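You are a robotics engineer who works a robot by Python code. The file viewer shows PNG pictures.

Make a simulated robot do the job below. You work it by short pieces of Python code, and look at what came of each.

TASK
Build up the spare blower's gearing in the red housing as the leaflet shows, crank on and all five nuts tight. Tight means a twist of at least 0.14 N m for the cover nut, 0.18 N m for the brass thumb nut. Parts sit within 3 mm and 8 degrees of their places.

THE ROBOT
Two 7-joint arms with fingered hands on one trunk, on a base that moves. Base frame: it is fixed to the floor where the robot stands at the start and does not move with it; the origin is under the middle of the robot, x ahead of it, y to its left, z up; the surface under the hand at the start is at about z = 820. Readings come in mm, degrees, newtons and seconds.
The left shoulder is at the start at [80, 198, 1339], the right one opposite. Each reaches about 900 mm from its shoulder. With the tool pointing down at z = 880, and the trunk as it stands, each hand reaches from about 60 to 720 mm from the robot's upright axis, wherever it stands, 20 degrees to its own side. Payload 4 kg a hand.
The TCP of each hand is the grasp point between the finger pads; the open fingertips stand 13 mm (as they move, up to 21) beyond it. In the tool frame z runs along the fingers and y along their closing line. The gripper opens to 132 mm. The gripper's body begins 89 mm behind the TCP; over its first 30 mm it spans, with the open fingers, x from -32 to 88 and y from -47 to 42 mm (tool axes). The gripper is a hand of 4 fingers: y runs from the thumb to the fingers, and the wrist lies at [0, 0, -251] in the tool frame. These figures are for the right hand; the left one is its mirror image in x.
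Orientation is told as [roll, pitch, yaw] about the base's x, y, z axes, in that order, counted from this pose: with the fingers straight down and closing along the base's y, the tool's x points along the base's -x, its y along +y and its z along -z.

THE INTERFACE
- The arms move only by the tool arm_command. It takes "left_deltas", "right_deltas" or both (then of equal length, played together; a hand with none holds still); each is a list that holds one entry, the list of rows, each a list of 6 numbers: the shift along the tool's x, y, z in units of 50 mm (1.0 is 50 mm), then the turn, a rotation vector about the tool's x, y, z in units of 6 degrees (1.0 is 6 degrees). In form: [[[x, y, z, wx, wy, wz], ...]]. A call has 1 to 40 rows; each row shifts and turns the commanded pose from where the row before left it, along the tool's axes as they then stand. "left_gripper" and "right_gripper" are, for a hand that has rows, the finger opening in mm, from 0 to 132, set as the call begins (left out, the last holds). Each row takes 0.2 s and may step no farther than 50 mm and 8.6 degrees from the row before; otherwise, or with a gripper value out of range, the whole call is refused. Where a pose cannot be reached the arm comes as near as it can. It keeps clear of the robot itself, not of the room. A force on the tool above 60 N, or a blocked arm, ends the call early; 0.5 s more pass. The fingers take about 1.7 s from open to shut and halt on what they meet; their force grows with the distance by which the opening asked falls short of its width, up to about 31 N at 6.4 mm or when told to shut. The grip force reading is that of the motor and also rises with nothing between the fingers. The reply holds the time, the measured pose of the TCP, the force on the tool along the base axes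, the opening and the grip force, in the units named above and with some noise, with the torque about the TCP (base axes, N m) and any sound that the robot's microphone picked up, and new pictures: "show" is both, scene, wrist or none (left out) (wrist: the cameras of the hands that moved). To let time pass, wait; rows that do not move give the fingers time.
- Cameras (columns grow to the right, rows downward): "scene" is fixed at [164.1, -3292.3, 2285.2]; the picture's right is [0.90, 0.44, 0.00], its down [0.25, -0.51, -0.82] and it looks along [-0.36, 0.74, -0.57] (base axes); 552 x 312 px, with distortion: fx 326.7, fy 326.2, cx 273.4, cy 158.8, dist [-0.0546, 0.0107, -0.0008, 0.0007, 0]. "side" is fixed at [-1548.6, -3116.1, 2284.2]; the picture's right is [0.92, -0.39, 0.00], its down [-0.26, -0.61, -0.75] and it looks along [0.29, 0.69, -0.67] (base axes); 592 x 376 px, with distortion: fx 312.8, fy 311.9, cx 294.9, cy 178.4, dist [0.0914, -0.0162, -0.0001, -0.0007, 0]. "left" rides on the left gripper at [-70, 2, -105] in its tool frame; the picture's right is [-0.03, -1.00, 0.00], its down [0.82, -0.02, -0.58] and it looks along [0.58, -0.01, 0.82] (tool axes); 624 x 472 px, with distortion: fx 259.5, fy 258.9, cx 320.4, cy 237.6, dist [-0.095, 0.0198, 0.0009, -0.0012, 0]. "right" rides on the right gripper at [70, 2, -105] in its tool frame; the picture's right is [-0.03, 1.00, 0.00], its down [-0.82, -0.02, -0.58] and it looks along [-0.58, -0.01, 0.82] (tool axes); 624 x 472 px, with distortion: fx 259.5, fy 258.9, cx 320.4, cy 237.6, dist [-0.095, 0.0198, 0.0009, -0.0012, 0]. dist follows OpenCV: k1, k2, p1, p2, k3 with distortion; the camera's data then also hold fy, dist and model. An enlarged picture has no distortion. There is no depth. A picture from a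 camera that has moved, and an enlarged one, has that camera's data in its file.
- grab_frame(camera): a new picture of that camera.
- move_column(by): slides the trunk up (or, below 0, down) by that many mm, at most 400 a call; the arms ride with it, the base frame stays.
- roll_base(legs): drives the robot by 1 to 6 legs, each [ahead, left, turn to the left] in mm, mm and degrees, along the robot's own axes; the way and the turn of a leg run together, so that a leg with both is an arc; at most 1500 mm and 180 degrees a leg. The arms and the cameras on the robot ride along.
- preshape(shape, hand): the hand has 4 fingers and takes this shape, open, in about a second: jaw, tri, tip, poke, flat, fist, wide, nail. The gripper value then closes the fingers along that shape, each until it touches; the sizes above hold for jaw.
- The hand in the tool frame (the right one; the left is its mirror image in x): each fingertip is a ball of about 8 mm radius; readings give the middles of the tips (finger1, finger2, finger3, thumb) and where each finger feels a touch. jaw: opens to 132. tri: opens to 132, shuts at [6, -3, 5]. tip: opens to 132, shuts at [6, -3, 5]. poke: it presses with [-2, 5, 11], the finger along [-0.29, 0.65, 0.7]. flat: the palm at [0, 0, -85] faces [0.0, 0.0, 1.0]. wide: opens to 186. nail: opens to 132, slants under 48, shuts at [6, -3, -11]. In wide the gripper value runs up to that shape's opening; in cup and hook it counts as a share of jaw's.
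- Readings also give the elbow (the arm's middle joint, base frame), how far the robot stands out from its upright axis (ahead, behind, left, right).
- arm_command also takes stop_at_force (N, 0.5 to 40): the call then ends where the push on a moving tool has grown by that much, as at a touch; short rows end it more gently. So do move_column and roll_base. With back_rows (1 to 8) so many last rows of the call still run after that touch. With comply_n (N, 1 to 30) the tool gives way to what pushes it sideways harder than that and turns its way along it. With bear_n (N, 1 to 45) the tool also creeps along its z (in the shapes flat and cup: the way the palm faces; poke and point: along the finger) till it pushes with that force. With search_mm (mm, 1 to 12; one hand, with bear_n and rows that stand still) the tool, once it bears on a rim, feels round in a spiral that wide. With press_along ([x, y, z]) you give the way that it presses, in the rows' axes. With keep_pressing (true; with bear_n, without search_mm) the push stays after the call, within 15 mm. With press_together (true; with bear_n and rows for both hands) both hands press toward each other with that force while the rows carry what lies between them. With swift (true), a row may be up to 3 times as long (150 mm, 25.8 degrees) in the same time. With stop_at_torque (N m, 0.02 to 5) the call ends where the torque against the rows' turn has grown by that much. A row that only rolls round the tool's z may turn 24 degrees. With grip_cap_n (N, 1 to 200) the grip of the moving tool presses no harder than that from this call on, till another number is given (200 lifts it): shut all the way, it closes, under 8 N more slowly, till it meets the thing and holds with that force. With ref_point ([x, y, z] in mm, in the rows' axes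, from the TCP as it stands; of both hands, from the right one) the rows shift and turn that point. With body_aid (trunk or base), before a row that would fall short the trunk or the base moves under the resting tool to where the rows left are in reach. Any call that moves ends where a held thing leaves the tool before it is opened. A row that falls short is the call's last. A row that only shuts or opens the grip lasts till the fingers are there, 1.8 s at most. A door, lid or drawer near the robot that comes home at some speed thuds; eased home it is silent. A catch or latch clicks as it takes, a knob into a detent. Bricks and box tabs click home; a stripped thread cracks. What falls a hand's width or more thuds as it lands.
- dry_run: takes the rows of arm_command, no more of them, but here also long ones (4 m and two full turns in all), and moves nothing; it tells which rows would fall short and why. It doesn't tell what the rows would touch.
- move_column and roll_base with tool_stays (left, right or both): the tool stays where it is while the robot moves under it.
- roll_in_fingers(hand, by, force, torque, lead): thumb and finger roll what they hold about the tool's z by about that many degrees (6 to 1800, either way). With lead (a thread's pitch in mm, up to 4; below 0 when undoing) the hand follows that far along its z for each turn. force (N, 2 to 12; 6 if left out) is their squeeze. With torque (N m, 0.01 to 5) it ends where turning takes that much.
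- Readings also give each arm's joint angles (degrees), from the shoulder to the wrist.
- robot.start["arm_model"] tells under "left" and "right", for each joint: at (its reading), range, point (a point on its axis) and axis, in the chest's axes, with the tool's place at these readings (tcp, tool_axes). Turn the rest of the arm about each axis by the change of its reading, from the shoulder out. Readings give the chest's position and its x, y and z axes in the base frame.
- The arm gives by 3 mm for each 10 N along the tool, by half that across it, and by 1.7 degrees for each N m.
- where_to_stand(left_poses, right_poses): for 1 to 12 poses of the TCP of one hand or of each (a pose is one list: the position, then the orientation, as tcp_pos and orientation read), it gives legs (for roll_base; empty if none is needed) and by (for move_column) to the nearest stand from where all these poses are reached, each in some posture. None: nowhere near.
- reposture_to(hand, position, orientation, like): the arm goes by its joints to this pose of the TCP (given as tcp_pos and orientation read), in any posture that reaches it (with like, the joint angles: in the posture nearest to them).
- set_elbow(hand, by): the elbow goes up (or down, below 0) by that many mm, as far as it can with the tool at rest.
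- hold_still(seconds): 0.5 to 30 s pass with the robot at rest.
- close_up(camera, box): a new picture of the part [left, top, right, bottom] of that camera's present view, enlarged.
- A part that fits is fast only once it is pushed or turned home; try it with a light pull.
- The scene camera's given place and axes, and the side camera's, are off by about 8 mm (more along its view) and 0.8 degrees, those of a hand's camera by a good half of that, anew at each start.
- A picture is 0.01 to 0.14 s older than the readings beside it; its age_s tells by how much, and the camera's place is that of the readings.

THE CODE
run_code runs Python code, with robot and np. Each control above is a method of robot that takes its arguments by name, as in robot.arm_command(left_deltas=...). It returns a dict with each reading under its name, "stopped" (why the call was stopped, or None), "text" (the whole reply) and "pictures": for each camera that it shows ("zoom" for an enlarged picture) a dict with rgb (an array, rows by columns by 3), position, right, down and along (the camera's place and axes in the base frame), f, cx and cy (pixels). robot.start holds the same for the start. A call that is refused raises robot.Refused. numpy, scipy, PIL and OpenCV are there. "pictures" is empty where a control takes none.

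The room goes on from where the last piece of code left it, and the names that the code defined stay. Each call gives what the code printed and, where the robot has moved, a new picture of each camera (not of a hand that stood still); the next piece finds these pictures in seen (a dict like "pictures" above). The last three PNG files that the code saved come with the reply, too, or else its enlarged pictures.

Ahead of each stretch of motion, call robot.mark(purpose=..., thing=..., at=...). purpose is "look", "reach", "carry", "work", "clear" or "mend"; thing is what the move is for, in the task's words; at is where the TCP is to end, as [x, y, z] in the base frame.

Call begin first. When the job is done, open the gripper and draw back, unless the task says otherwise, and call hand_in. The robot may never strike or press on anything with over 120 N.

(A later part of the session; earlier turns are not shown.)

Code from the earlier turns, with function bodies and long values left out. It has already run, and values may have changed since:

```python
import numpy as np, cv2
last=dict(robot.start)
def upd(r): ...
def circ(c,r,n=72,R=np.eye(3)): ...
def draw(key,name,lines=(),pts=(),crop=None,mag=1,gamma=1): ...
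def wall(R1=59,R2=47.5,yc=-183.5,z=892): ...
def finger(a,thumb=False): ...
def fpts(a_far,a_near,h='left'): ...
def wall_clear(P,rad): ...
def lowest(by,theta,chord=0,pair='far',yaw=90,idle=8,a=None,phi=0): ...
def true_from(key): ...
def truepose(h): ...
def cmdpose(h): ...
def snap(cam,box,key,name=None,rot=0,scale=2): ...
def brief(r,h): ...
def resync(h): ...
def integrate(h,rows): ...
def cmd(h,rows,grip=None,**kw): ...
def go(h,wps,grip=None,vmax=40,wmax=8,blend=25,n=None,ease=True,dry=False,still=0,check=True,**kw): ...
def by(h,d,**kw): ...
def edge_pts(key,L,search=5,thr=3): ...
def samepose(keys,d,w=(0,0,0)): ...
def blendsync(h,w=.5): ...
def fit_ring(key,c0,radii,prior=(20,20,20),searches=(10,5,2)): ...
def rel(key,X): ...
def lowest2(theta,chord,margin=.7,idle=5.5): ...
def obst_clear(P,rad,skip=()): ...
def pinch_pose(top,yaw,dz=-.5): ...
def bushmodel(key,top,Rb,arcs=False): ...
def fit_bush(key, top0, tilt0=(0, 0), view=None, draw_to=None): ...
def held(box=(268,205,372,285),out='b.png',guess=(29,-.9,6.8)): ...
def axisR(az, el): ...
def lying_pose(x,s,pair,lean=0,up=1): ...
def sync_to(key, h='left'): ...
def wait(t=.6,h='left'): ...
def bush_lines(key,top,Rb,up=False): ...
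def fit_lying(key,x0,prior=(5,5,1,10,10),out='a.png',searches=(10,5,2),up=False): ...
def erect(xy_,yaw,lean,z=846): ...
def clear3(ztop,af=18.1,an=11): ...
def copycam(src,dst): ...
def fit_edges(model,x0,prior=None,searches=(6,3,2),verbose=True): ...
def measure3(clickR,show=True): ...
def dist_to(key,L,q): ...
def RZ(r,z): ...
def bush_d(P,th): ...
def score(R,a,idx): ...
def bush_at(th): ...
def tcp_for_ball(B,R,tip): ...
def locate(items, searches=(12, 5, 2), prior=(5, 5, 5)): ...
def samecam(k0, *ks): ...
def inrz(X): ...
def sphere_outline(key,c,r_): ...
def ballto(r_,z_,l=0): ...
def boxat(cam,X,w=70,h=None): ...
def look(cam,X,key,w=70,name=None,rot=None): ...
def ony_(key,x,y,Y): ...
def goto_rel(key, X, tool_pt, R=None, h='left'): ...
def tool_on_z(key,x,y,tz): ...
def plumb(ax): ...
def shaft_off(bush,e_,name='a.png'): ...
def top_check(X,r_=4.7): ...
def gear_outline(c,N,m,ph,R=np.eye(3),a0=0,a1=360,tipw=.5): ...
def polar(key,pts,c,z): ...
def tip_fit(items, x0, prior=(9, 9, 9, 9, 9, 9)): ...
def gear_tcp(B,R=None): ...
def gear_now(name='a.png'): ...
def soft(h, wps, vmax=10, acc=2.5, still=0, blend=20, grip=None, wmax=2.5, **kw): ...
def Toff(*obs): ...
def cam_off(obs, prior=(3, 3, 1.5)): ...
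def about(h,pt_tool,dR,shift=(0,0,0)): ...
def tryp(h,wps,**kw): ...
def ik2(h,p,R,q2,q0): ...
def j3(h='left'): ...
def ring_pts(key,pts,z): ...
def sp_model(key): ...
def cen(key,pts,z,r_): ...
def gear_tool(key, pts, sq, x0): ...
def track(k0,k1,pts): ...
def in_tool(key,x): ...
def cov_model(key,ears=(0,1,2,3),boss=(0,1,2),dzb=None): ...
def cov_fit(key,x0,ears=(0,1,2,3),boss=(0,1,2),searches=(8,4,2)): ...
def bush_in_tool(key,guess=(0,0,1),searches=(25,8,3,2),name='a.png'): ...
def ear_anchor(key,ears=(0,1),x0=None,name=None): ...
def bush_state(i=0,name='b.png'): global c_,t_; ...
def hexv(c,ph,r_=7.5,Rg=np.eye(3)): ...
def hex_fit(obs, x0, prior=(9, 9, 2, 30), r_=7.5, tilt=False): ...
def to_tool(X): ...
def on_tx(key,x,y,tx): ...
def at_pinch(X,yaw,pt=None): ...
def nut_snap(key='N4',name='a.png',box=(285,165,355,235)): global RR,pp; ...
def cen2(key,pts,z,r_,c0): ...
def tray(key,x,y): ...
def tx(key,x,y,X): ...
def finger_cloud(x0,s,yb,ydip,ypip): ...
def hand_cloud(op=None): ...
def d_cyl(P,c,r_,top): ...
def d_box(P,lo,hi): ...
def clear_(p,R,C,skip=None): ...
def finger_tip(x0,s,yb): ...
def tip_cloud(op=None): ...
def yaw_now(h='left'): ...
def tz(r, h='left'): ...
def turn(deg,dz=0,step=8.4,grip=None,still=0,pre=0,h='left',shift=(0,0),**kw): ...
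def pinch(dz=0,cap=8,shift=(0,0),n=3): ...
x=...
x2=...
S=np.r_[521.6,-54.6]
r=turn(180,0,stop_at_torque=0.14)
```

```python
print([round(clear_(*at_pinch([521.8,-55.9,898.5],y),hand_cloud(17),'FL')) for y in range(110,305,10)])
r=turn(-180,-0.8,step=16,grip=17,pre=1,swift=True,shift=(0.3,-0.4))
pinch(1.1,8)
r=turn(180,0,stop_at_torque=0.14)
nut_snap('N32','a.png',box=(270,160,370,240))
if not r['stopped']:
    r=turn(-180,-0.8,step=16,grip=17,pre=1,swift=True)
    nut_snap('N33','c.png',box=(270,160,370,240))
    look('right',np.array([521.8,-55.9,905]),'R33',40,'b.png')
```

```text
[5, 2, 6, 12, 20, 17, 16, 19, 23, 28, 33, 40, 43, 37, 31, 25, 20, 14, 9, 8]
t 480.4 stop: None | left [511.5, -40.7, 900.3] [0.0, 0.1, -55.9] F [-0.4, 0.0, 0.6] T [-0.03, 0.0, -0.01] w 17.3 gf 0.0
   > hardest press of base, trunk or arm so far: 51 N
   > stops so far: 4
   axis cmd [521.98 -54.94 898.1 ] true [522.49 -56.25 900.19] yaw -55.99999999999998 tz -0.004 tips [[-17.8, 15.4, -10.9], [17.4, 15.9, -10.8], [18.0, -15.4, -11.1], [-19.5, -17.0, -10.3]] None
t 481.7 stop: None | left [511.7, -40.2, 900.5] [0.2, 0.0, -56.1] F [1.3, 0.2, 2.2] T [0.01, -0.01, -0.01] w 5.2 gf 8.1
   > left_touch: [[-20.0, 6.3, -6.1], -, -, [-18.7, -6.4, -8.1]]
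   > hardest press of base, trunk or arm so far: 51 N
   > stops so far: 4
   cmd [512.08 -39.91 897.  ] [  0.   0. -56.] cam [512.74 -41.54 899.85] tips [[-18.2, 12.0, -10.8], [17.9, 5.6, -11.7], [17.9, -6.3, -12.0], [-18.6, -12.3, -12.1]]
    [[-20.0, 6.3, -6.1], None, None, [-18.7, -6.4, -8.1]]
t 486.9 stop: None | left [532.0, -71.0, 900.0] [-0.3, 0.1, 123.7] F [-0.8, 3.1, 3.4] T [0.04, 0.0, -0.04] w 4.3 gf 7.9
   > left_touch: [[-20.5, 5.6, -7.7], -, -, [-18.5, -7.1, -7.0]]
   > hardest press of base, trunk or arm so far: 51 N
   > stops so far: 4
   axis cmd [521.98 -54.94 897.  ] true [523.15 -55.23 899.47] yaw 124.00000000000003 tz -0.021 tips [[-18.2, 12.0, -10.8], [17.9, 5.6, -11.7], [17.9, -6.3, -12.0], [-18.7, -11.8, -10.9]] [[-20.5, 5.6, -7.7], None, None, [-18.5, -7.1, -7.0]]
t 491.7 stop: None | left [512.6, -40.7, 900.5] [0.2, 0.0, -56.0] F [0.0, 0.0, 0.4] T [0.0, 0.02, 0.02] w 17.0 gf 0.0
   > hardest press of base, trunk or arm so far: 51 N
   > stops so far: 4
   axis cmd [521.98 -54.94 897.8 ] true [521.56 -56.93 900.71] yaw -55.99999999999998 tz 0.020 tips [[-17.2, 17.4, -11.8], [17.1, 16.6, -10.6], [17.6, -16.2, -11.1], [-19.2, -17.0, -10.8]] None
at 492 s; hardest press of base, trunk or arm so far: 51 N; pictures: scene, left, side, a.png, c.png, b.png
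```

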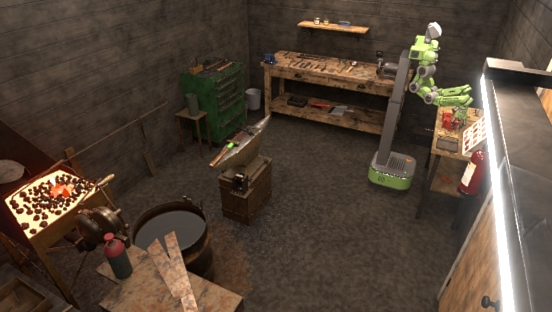

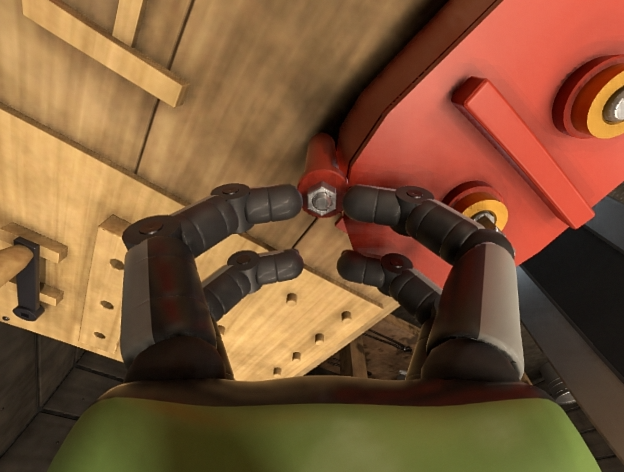

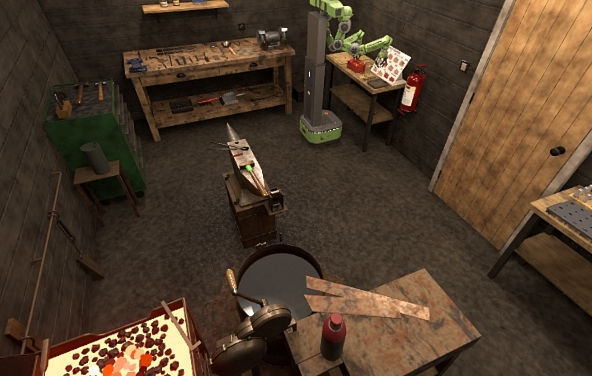

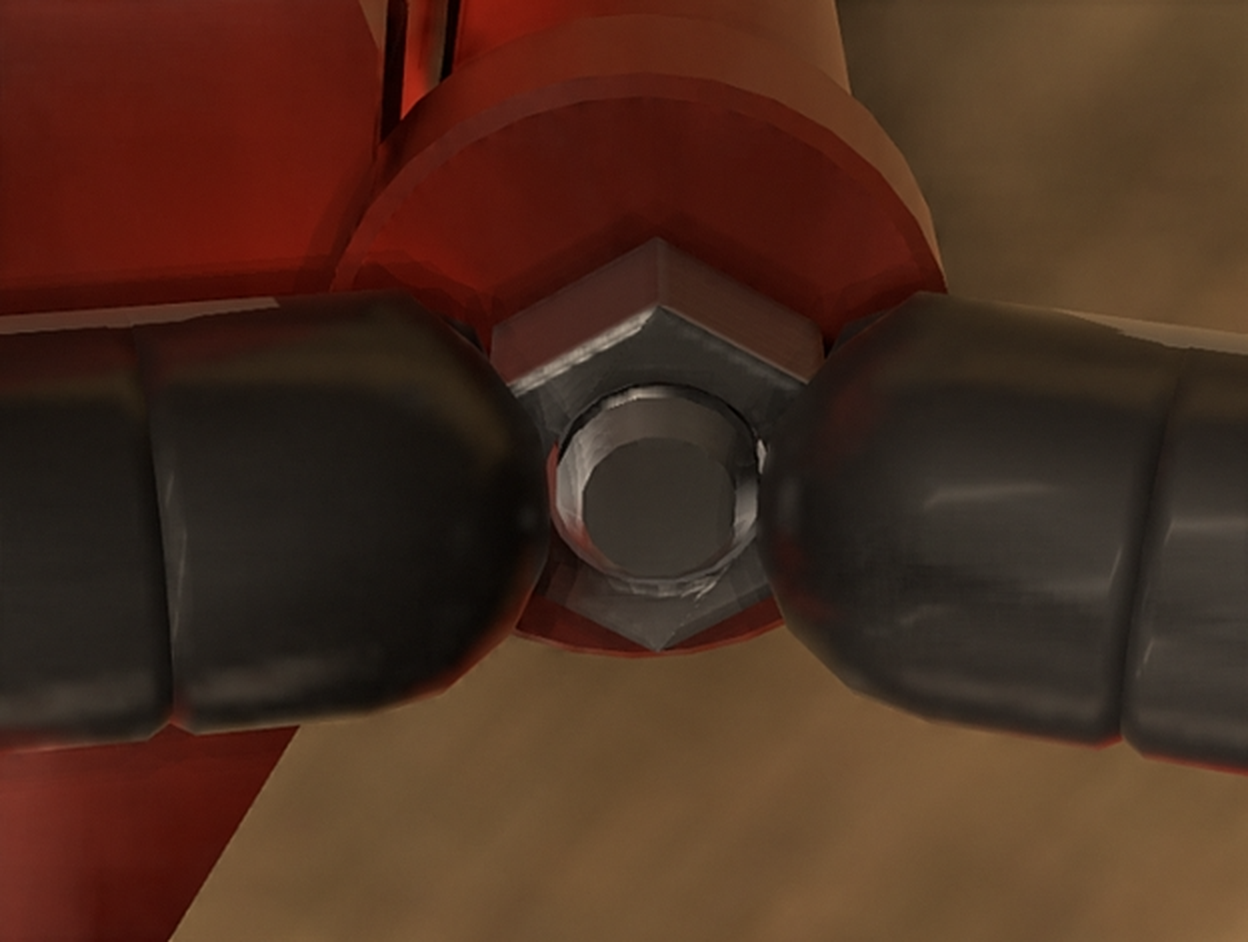

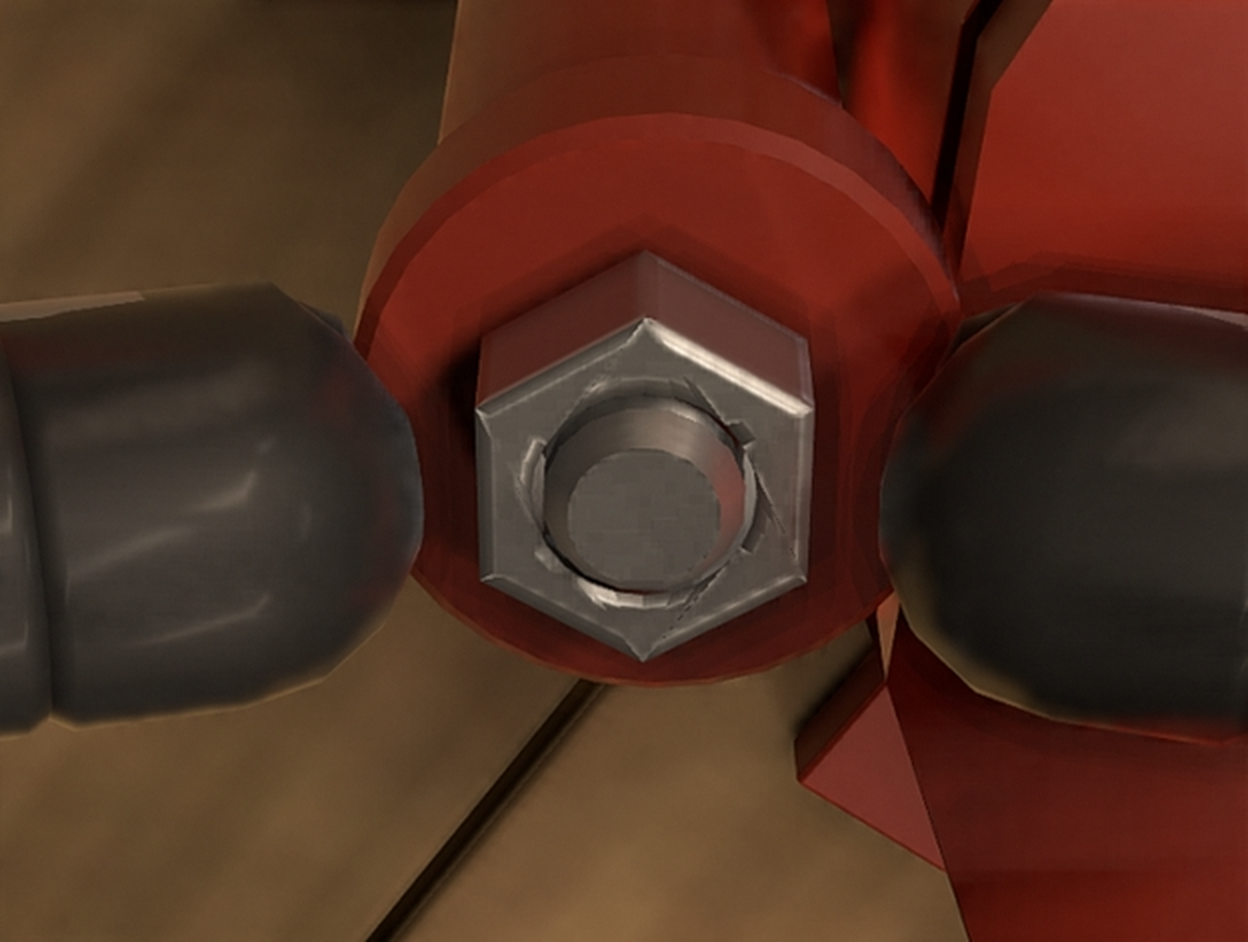

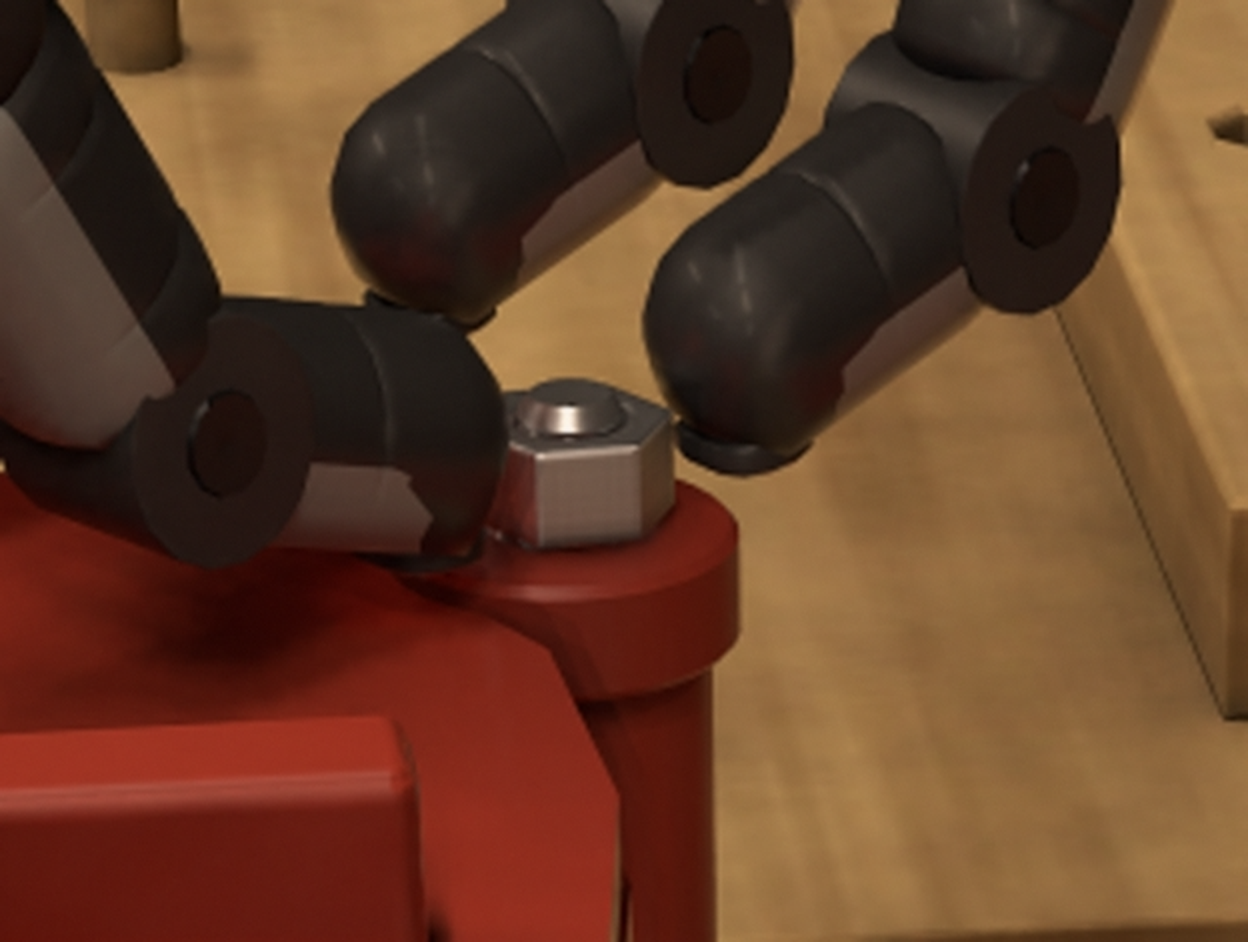

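```python
by('left',[0,0,-2.2],n=2,grip=14)
print(truepose('left')[0])
pinch(0,10)
r=turn(180,0,stop_at_torque=0.14)
nut_snap('N34','a.png',box=(270,160,370,240))
if not r['stopped']:
    r=turn(-120,0,step=16,grip=17,pre=1,swift=True)
    nut_snap('N35','c.png',box=(270,160,370,240))
look('right',np.array([521.8,-55.9,905]),'R34',40,'b.png')
```

```text
t 492.3 stop: None | left [512.2, -40.5, 898.3] [0.1, 0.1, -56.0] F [0.2, 0.5, -0.1] T [0.0, 0.05, 0.01] w 14.2 gf 0.0
   > hardest press of base, trunk or arm so far: 51 N
   > stops so far: 4
   cmd [512.08 -39.91 895.6 ] [  0.   0. -56.] cam [511.38 -41.15 897.51] tips [[-17.9, 13.6, -10.6], [18.1, 14.3, -10.2], [18.2, -13.5, -11.3], [-19.7, -15.1, -10.9]]
[511.38 -41.15 897.51]
t 493.6 stop: None | left [512.1, -40.6, 898.2] [0.1, 0.1, -56.0] F [-0.2, -0.3, 1.6] T [-0.02, -0.05, 0.01] w 5.1 gf 10.3
   > left_mean force: [0.12, -0.07, 0.42]
   > left_touch: [[-18.6, 7.5, -8.6], -, -, [-17.6, -6.2, -8.8]]
   > right_mean force: [0.19, -0.13, -0.08]
   > hardest press of base, trunk or arm so far: 51 N
   > stops so far: 4
   cmd [512.08 -39.91 895.6 ] [  0.   0. -56.] cam [511.27 -41.19 897.45] tips [[-18.2, 11.6, -11.4], [17.8, 5.2, -12.4], [18.6, -6.2, -11.9], [-18.9, -12.8, -12.6]]
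    [[-18.6, 7.5, -8.6], None, None, [-17.6, -6.2, -8.8]]
t 498.6 stop: None | left [533.1, -71.1, 899.0] [0.0, -0.3, 123.8] F [-0.2, 0.2, 2.3] T [0.06, 0.0, 0.02] w 4.2 gf 10.1
   > left_touch: [[-18.9, 5.8, -6.4], -, -, [-16.8, -6.4, -8.6]]
   > hardest press of base, trunk or arm so far: 51 N
   > stops so far: 4
   axis cmd [521.98 -54.94 895.6 ] true [521.81 -54.79 898.71] yaw 124.00000000000003 tz 0.019 tips [[-18.2, 11.6, -11.4], [17.8, 5.2, -12.4], [18.6, -6.2, -11.9], [-17.7, -12.2, -10.8]] [[-18.9, 5.8, -6.4], None, None, [-16.8, -6.4, -8.6]]
t 501.8 stop: None | left [529.1, -41.0, 898.1] [0.0, 0.0, -115.8] F [-0.1, 0.1, 1.6] T [0.0, 0.0, 0.01] w 17.3 gf 0.0
   > left_touch: [[-17.0, 10.8, -2.8], -, -, [-23.2, -11.5, -2.9]]
   > hardest press of base, trunk or arm so far: 51 N
   > stops so far: 4
   axis cmd [521.98 -54.94 895.6 ] true [519.72 -55.91 896.95] yaw -115.99999999999991 tz 0.012 tips [[-17.7, 16.3, -10.5], [18.6, 16.4, -10.8], [18.0, -16.0, -11.2], [-18.2, -17.3, -11.8]] [[-17.0, 10.8, -2.8], None, None, [-23.2, -11.5, -2.9]]
at 502 s; hardest press of base, trunk or arm so far: 51 N; pictures: scene, left, side, a.png, c.png, b.png
```

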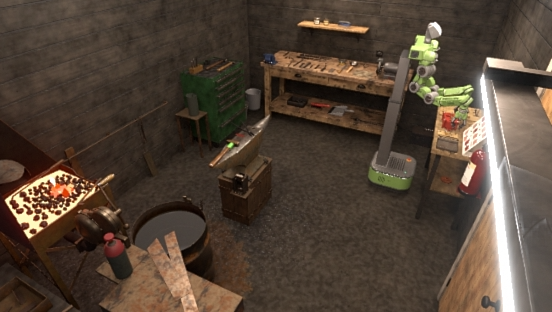

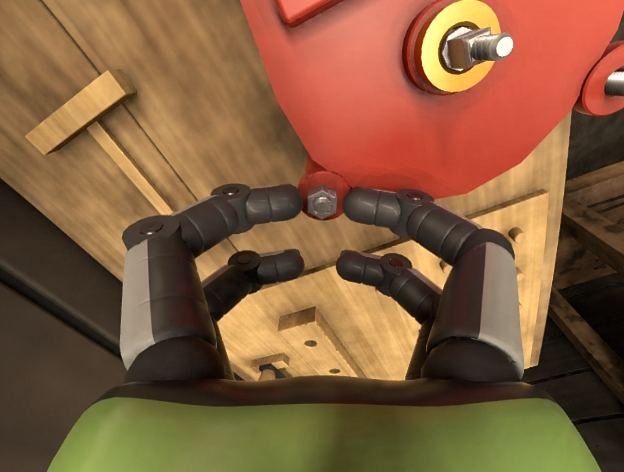

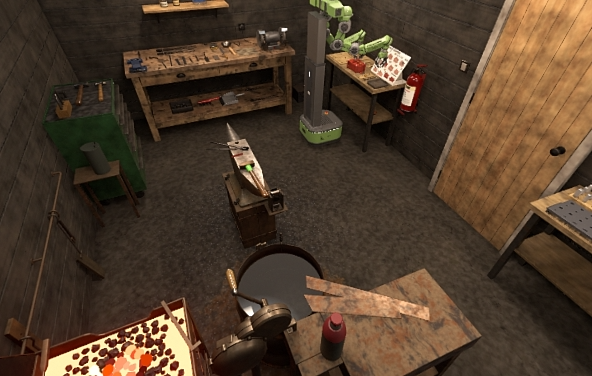

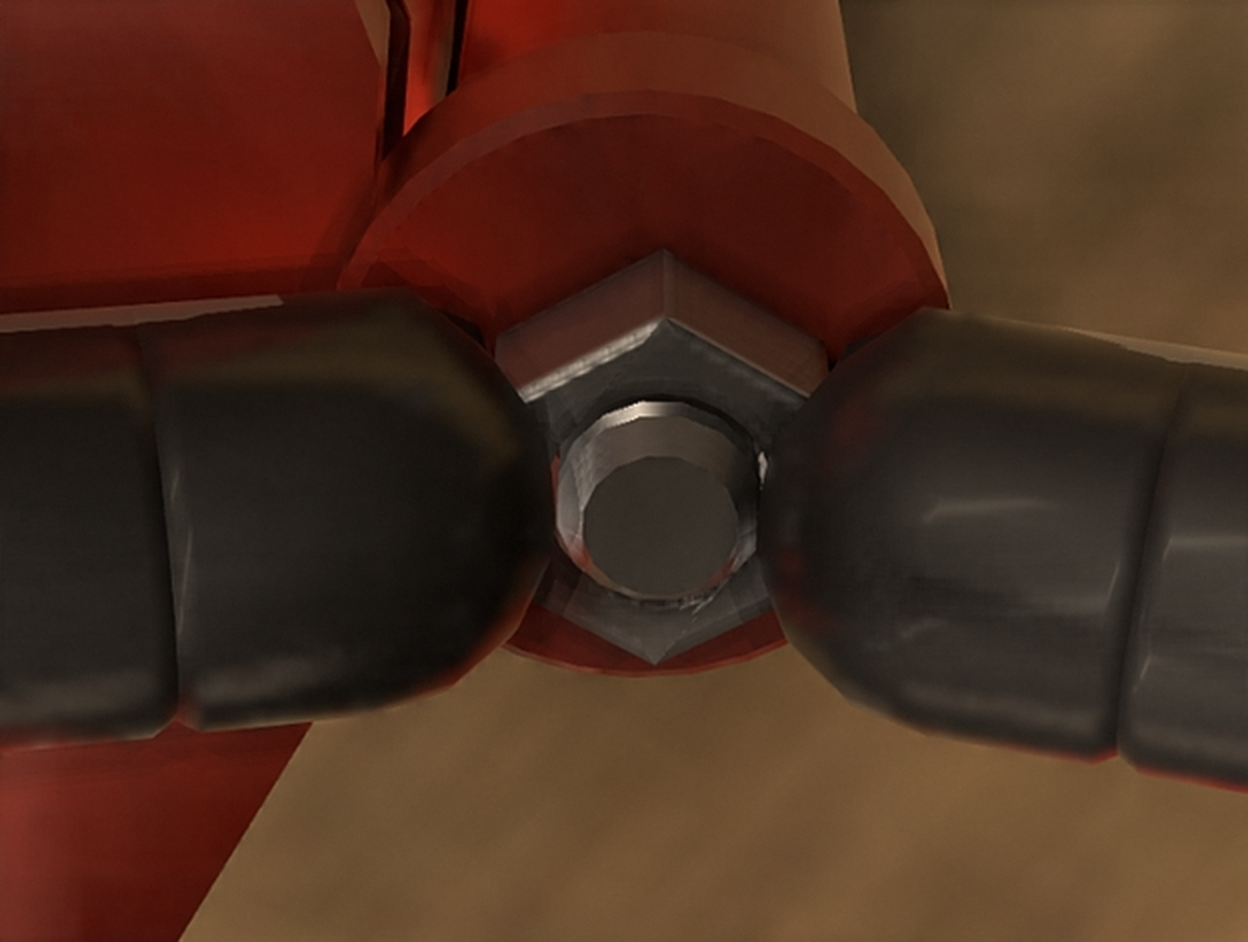

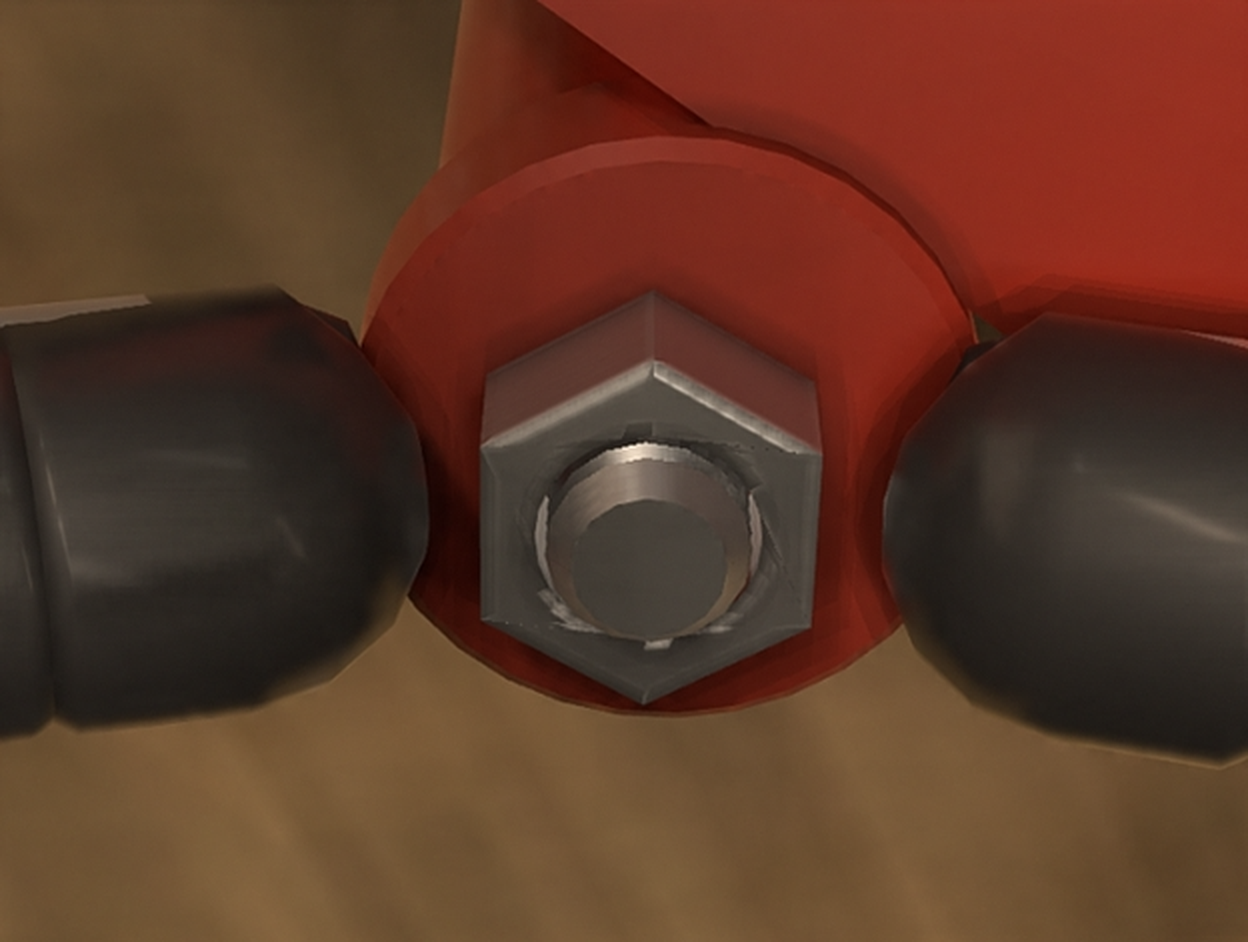

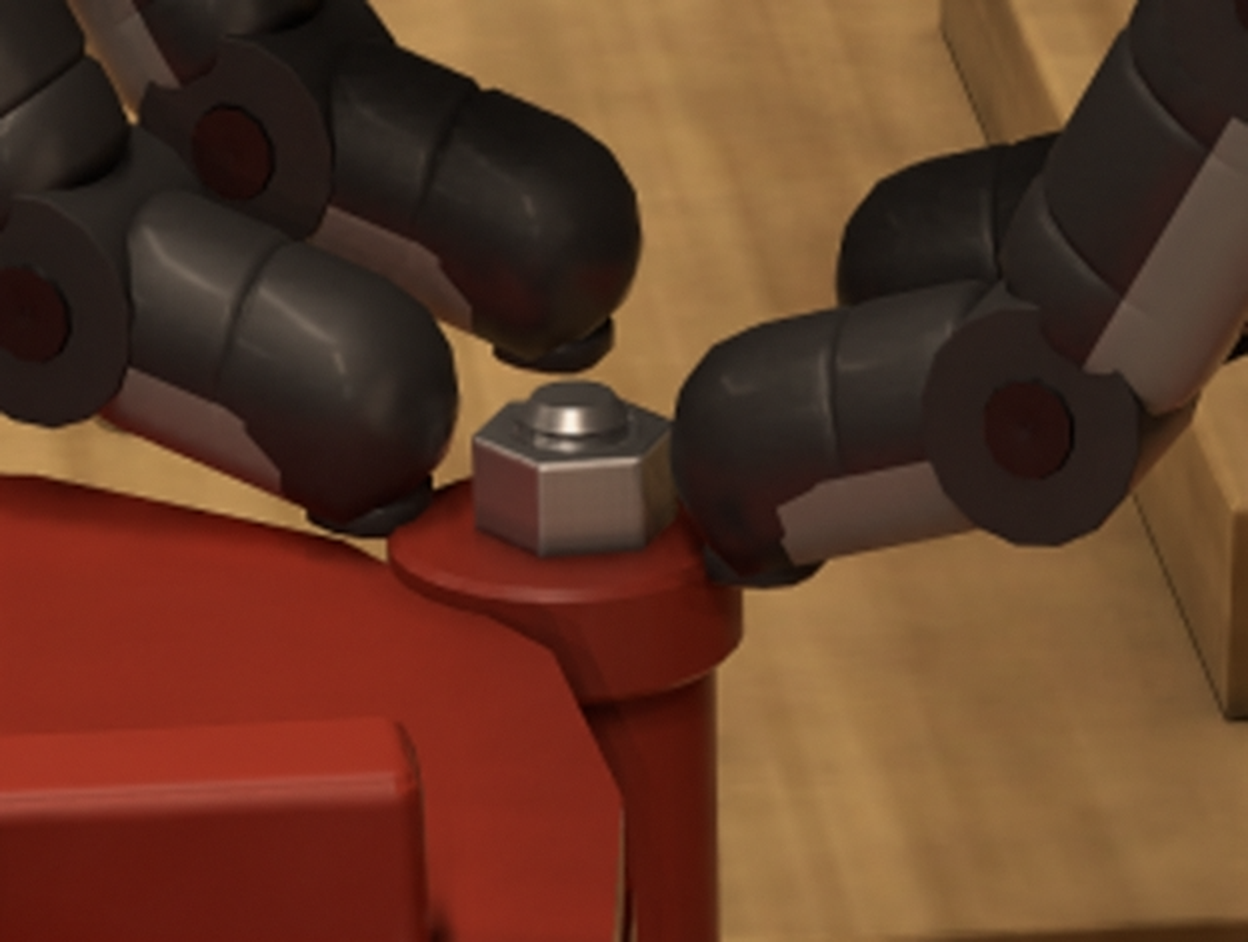

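```python
pinch(0,25,n=3)
nut_snap('N36','c.png',box=(270,160,370,240))
r=turn(120,0,step=4.5,stop_at_torque=0.22)
nut_snap('N37','a.png',box=(270,160,370,240))
look('right',np.array([521.8,-55.9,905]),'R35',40,'b.png')
```

```text
t 502.9 stop: None | left [529.3, -41.1, 897.7] [0.1, 0.1, -116.0] F [0.4, -0.6, 1.0] T [-0.07, 0.0, 0.0] w 5.0 gf 24.9
   > left_mean force: [0.17, 0.0, 1.43]
   > left_touch: [[-17.5, 6.2, -7.3], -, -, [-17.5, -6.9, -7.2]]
   > right_mean force: [-0.09, -0.04, 0.07]
   > hardest press of base, trunk or arm so far: 51 N
   > stops so far: 4
   cmd [530.05 -38.85 895.6 ] [   0.    0. -116.] cam [527.88 -39.93 896.62] tips [[-18.1, 11.8, -12.1], [18.1, 6.2, -12.7], [17.9, -6.0, -12.7], [-17.7, -12.2, -11.8]]
    [[-17.5, 6.2, -7.3], None, None, [-17.5, -6.9, -7.2]]
t 510.2 stop: None | left [533.0, -70.8, 899.3] [-0.3, -0.2, 124.0] F [-0.8, 3.6, 3.8] T [0.06, 0.01, 0.02] w 2.3 gf 25.3
   > left_touch: [[-20.9, 7.1, -4.6], -, -, [-15.3, -6.1, -4.6]]
   > hardest press of base, trunk or arm so far: 51 N
   > stops so far: 4
   axis cmd [521.98 -54.94 895.6 ] true [522.79 -54.32 897.69] yaw 124.00000000000003 tz 0.044 tips [[-17.9, 12.4, -10.1], [17.9, 4.8, -12.6], [18.3, -5.3, -12.1], [-18.0, -12.2, -9.9]] [[-20.9, 7.1, -4.6], None, None, [-15.3, -6.1, -4.6]]
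at 510 s; hardest press of base, trunk or arm so far: 51 N; pictures: scene, left, side, c.png, a.png, b.png
```

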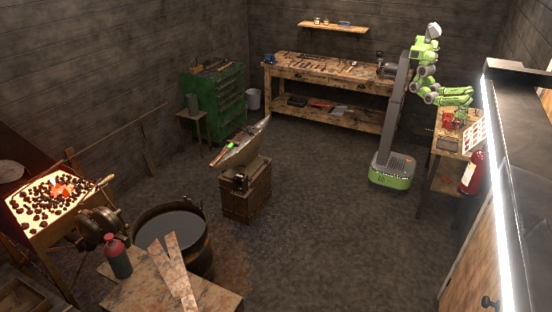

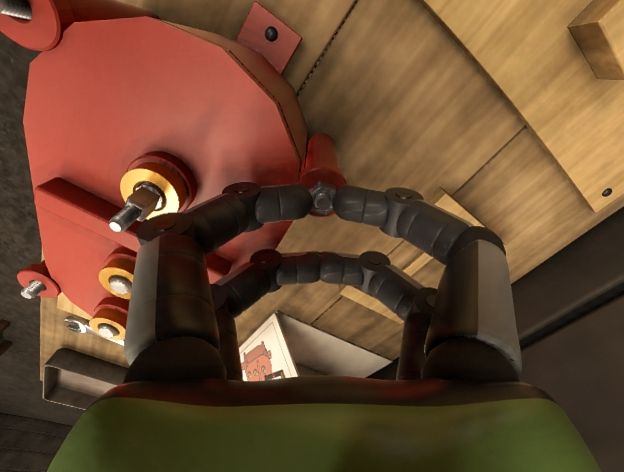

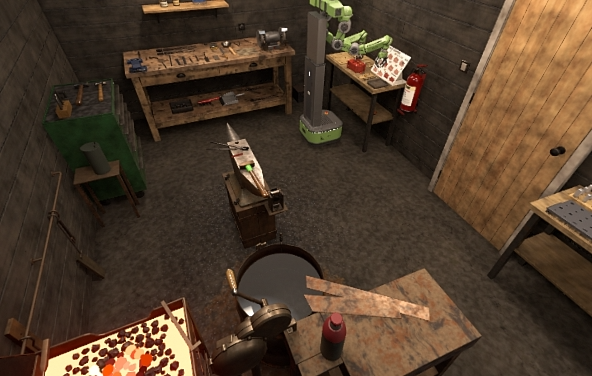

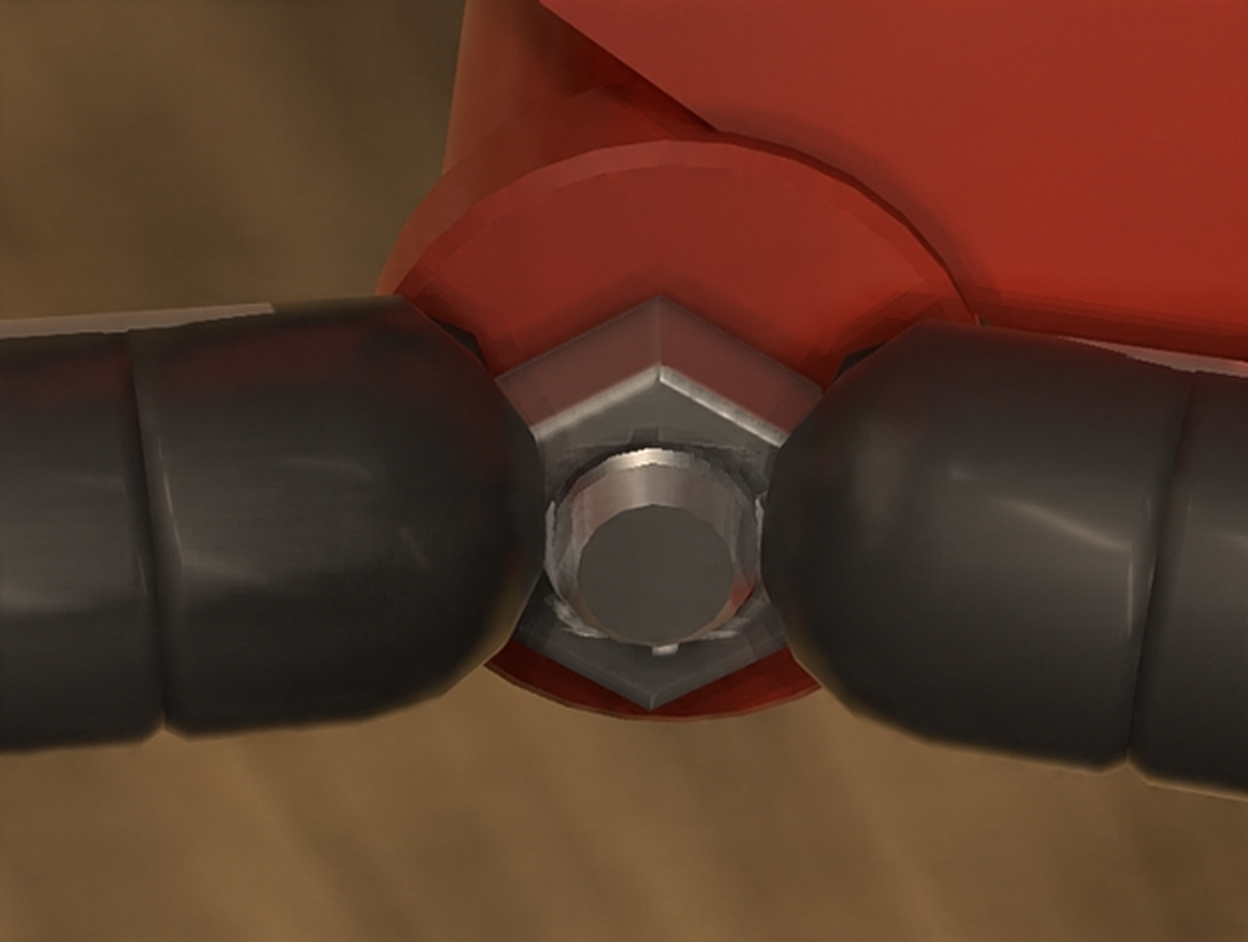

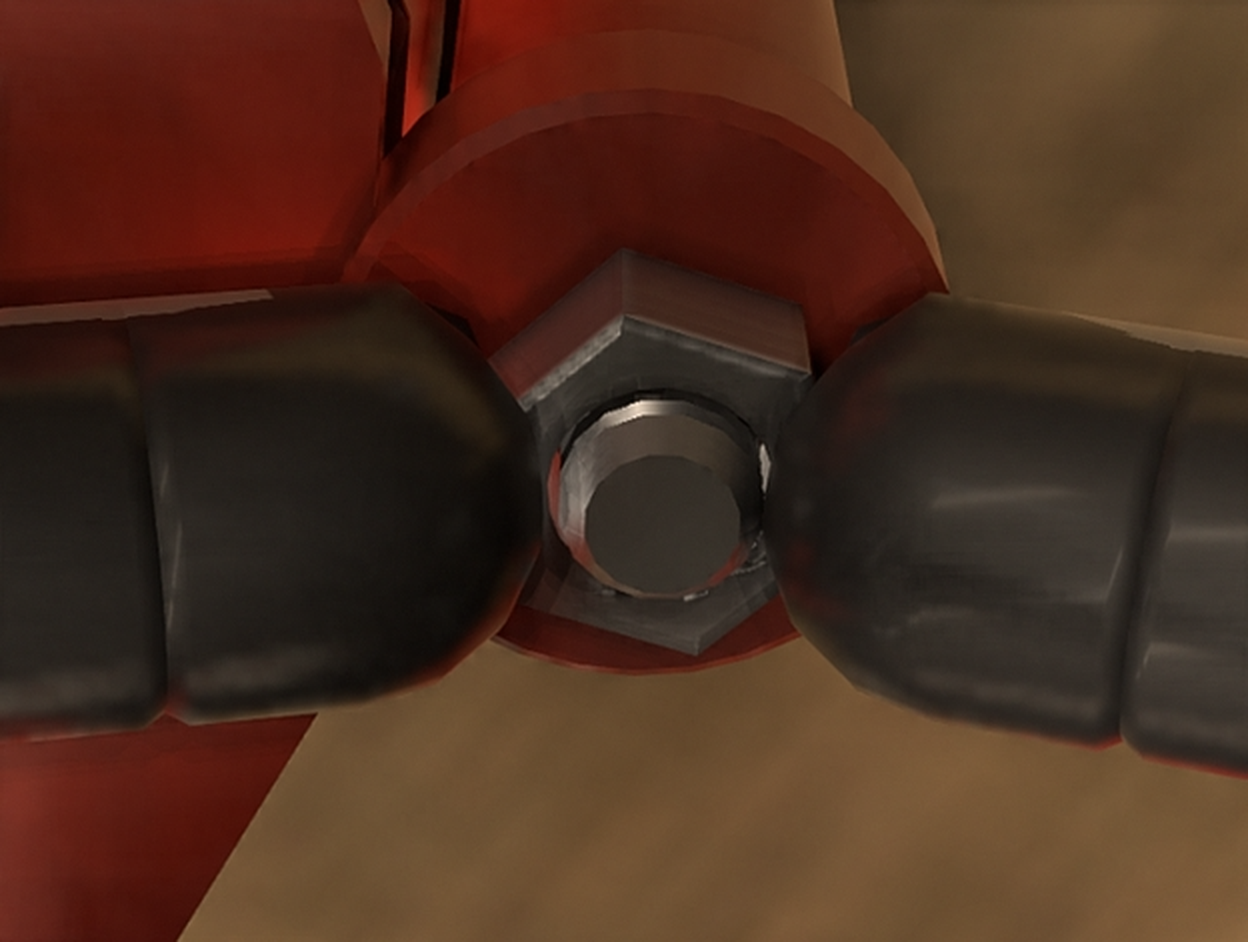

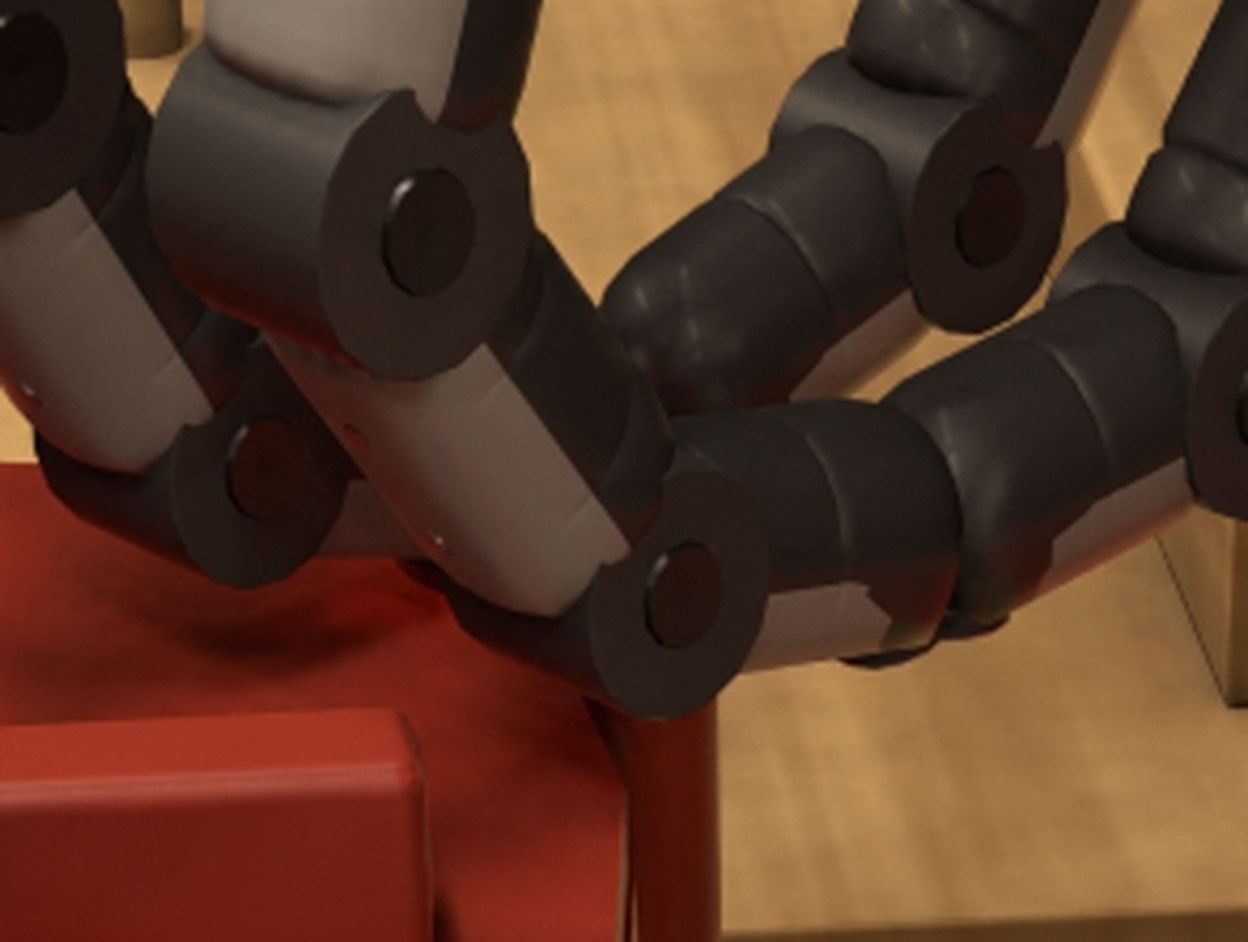

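```python
g=robot.grab_frame(camera='left');print(g.keys());print(g['text'][:600])
x=hex_fit([('N37',[(623,316),(812,374),(697,655)],0),('N37',[(624,249),(805,304)],-6.5)],[521.8,-55.9,906,17],prior=(9,9,3,40))
look('right',np.array([480,-400,825]),'SP1',150,'b.png')
```

```text
dict_keys(['stopped', 'text', 'taken', 'pictures'])
taken
   hex [523.42 -54.91 904.62  16.59] rms 1.5
at 510 s; hardest press of base, trunk or arm so far: 51 N; pictures: b.png
```

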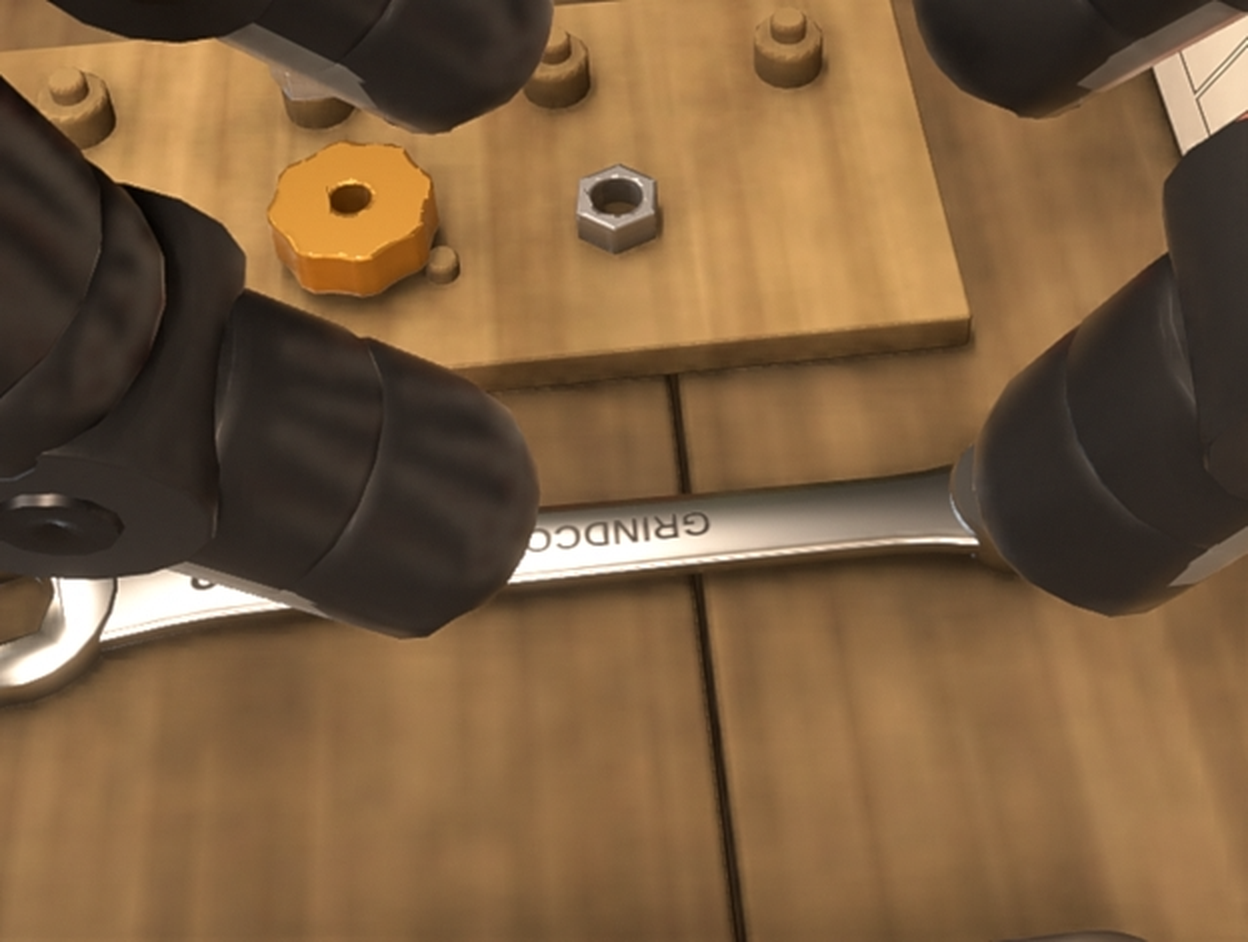

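```python
r=turn(-72.6,0,step=14,grip=17,pre=1,swift=True)
pinch(0,200,n=3);print('tz0 %.3f'%tz(last))
nut_snap('N38','c.png',box=(270,160,370,240))
import io,contextlib
def qturn(*a,**k):
    with contextlib.redirect_stdout(io.StringIO()): r=turn(*a,**k)
    snd=[l for l in r['text'].split('\n') if 'sound' in l or 'heard' in l]
    print('t',r['t'],'yaw',r['left_orientation'][2],'tz %.3f'%tz(r),'Tz',r['left_ft_torque'][2],'F',r['left_wrist_force'],'z',r['left_tcp_pos'][2],'w',r['left_width'],'gf',r['left_finger_force'],r.get('left_touch'),r['stopped'],snd);return r
for i in range(5):
    r=qturn(5,0,step=2.5)
    if tz(r)>0.2: break
nut_snap('N39','a.png',box=(270,160,370,240))
```

```text
t 513.9 stop: None | left [539.4, -51.1, 898.5] [0.0, -0.1, -163.1] F [0.2, 0.3, -0.2] T [0.0, 0.05, -0.01] w 17.3 gf 0.2
   > hardest press of base, trunk or arm so far: 51 N
   > stops so far: 4
   axis cmd [521.98 -54.94 895.6 ] true [521.38 -55.23 898.41] yaw -163.39999999999995 tz -0.006 tips [[-17.3, 16.1, -12.0], [17.7, 16.0, -11.9], [18.0, -17.4, -11.6], [-18.0, -16.7, -11.2]] None
t 515.2 stop: None | left [539.5, -50.9, 898.5] [0.0, -0.1, -163.3] F [-0.8, 0.5, 0.4] T [-0.02, 0.01, -0.01] w 4.4 gf 31.4
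   > left_mean force: [0.21, 0.14, 0.45]
   > left_touch: [[-18.2, 6.0, -5.1], -, -, [-18.3, -7.7, -5.2]]
   > right_mean force: [0.2, -0.22, 0.07]
   > hardest press of base, trunk or arm so far: 51 N
   > stops so far: 4
   cmd [539.29 -49.99 895.6 ] [   0.     0.  -163.4] cam [538.59 -50.12 898.33] tips [[-18.9, 11.7, -10.8], [17.3, 5.1, -13.5], [18.4, -5.8, -13.7], [-18.0, -11.7, -11.7]]
    [[-18.2, 6.0, -5.1], None, None, [-18.3, -7.7, -5.2]]
tz0 0.003
t 516.0 yaw -168.1 tz 0.074 Tz 0.05 F [-0.2, 1.3, 1.8] z 899.3 w 2.3 gf 30.6 [[-19.6, 5.7, -4.7], None, None, [-16.9, -7.3, -4.6]] None []
t 516.9 yaw -173.4 tz 0.081 Tz 0.06 F [0.0, 1.2, 2.6] z 899.4 w 2.3 gf 31.1 [[-19.4, 5.6, -5.0], None, None, [-16.6, -7.0, -5.0]] None []
t 517.6 yaw -178.1 tz 0.088 Tz 0.05 F [-0.1, 2.1, 1.1] z 897.9 w 2.3 gf 31.4 [[-18.6, 5.7, -5.4], None, None, [-16.3, -7.4, -4.8]] None []
t 518.4 yaw 176.9 tz 0.097 Tz 0.08 F [-2.0, 1.1, -0.1] z 898.3 w 2.0 gf 30.7 [[-19.0, 5.4, -5.6], None, None, [-17.2, -7.5, -4.8]] None []
t 519.2 yaw 171.9 tz 0.183 Tz 0.17 F [0.3, 0.7, 1.9] z 898.9 w 2.0 gf 31.3 [[-20.3, 5.7, -3.9], None, None, [-15.6, -6.2, -4.9]] None []
at 519 s; hardest press of base, trunk or arm so far: 51 N; pictures: scene, left, side, c.png, a.png
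```

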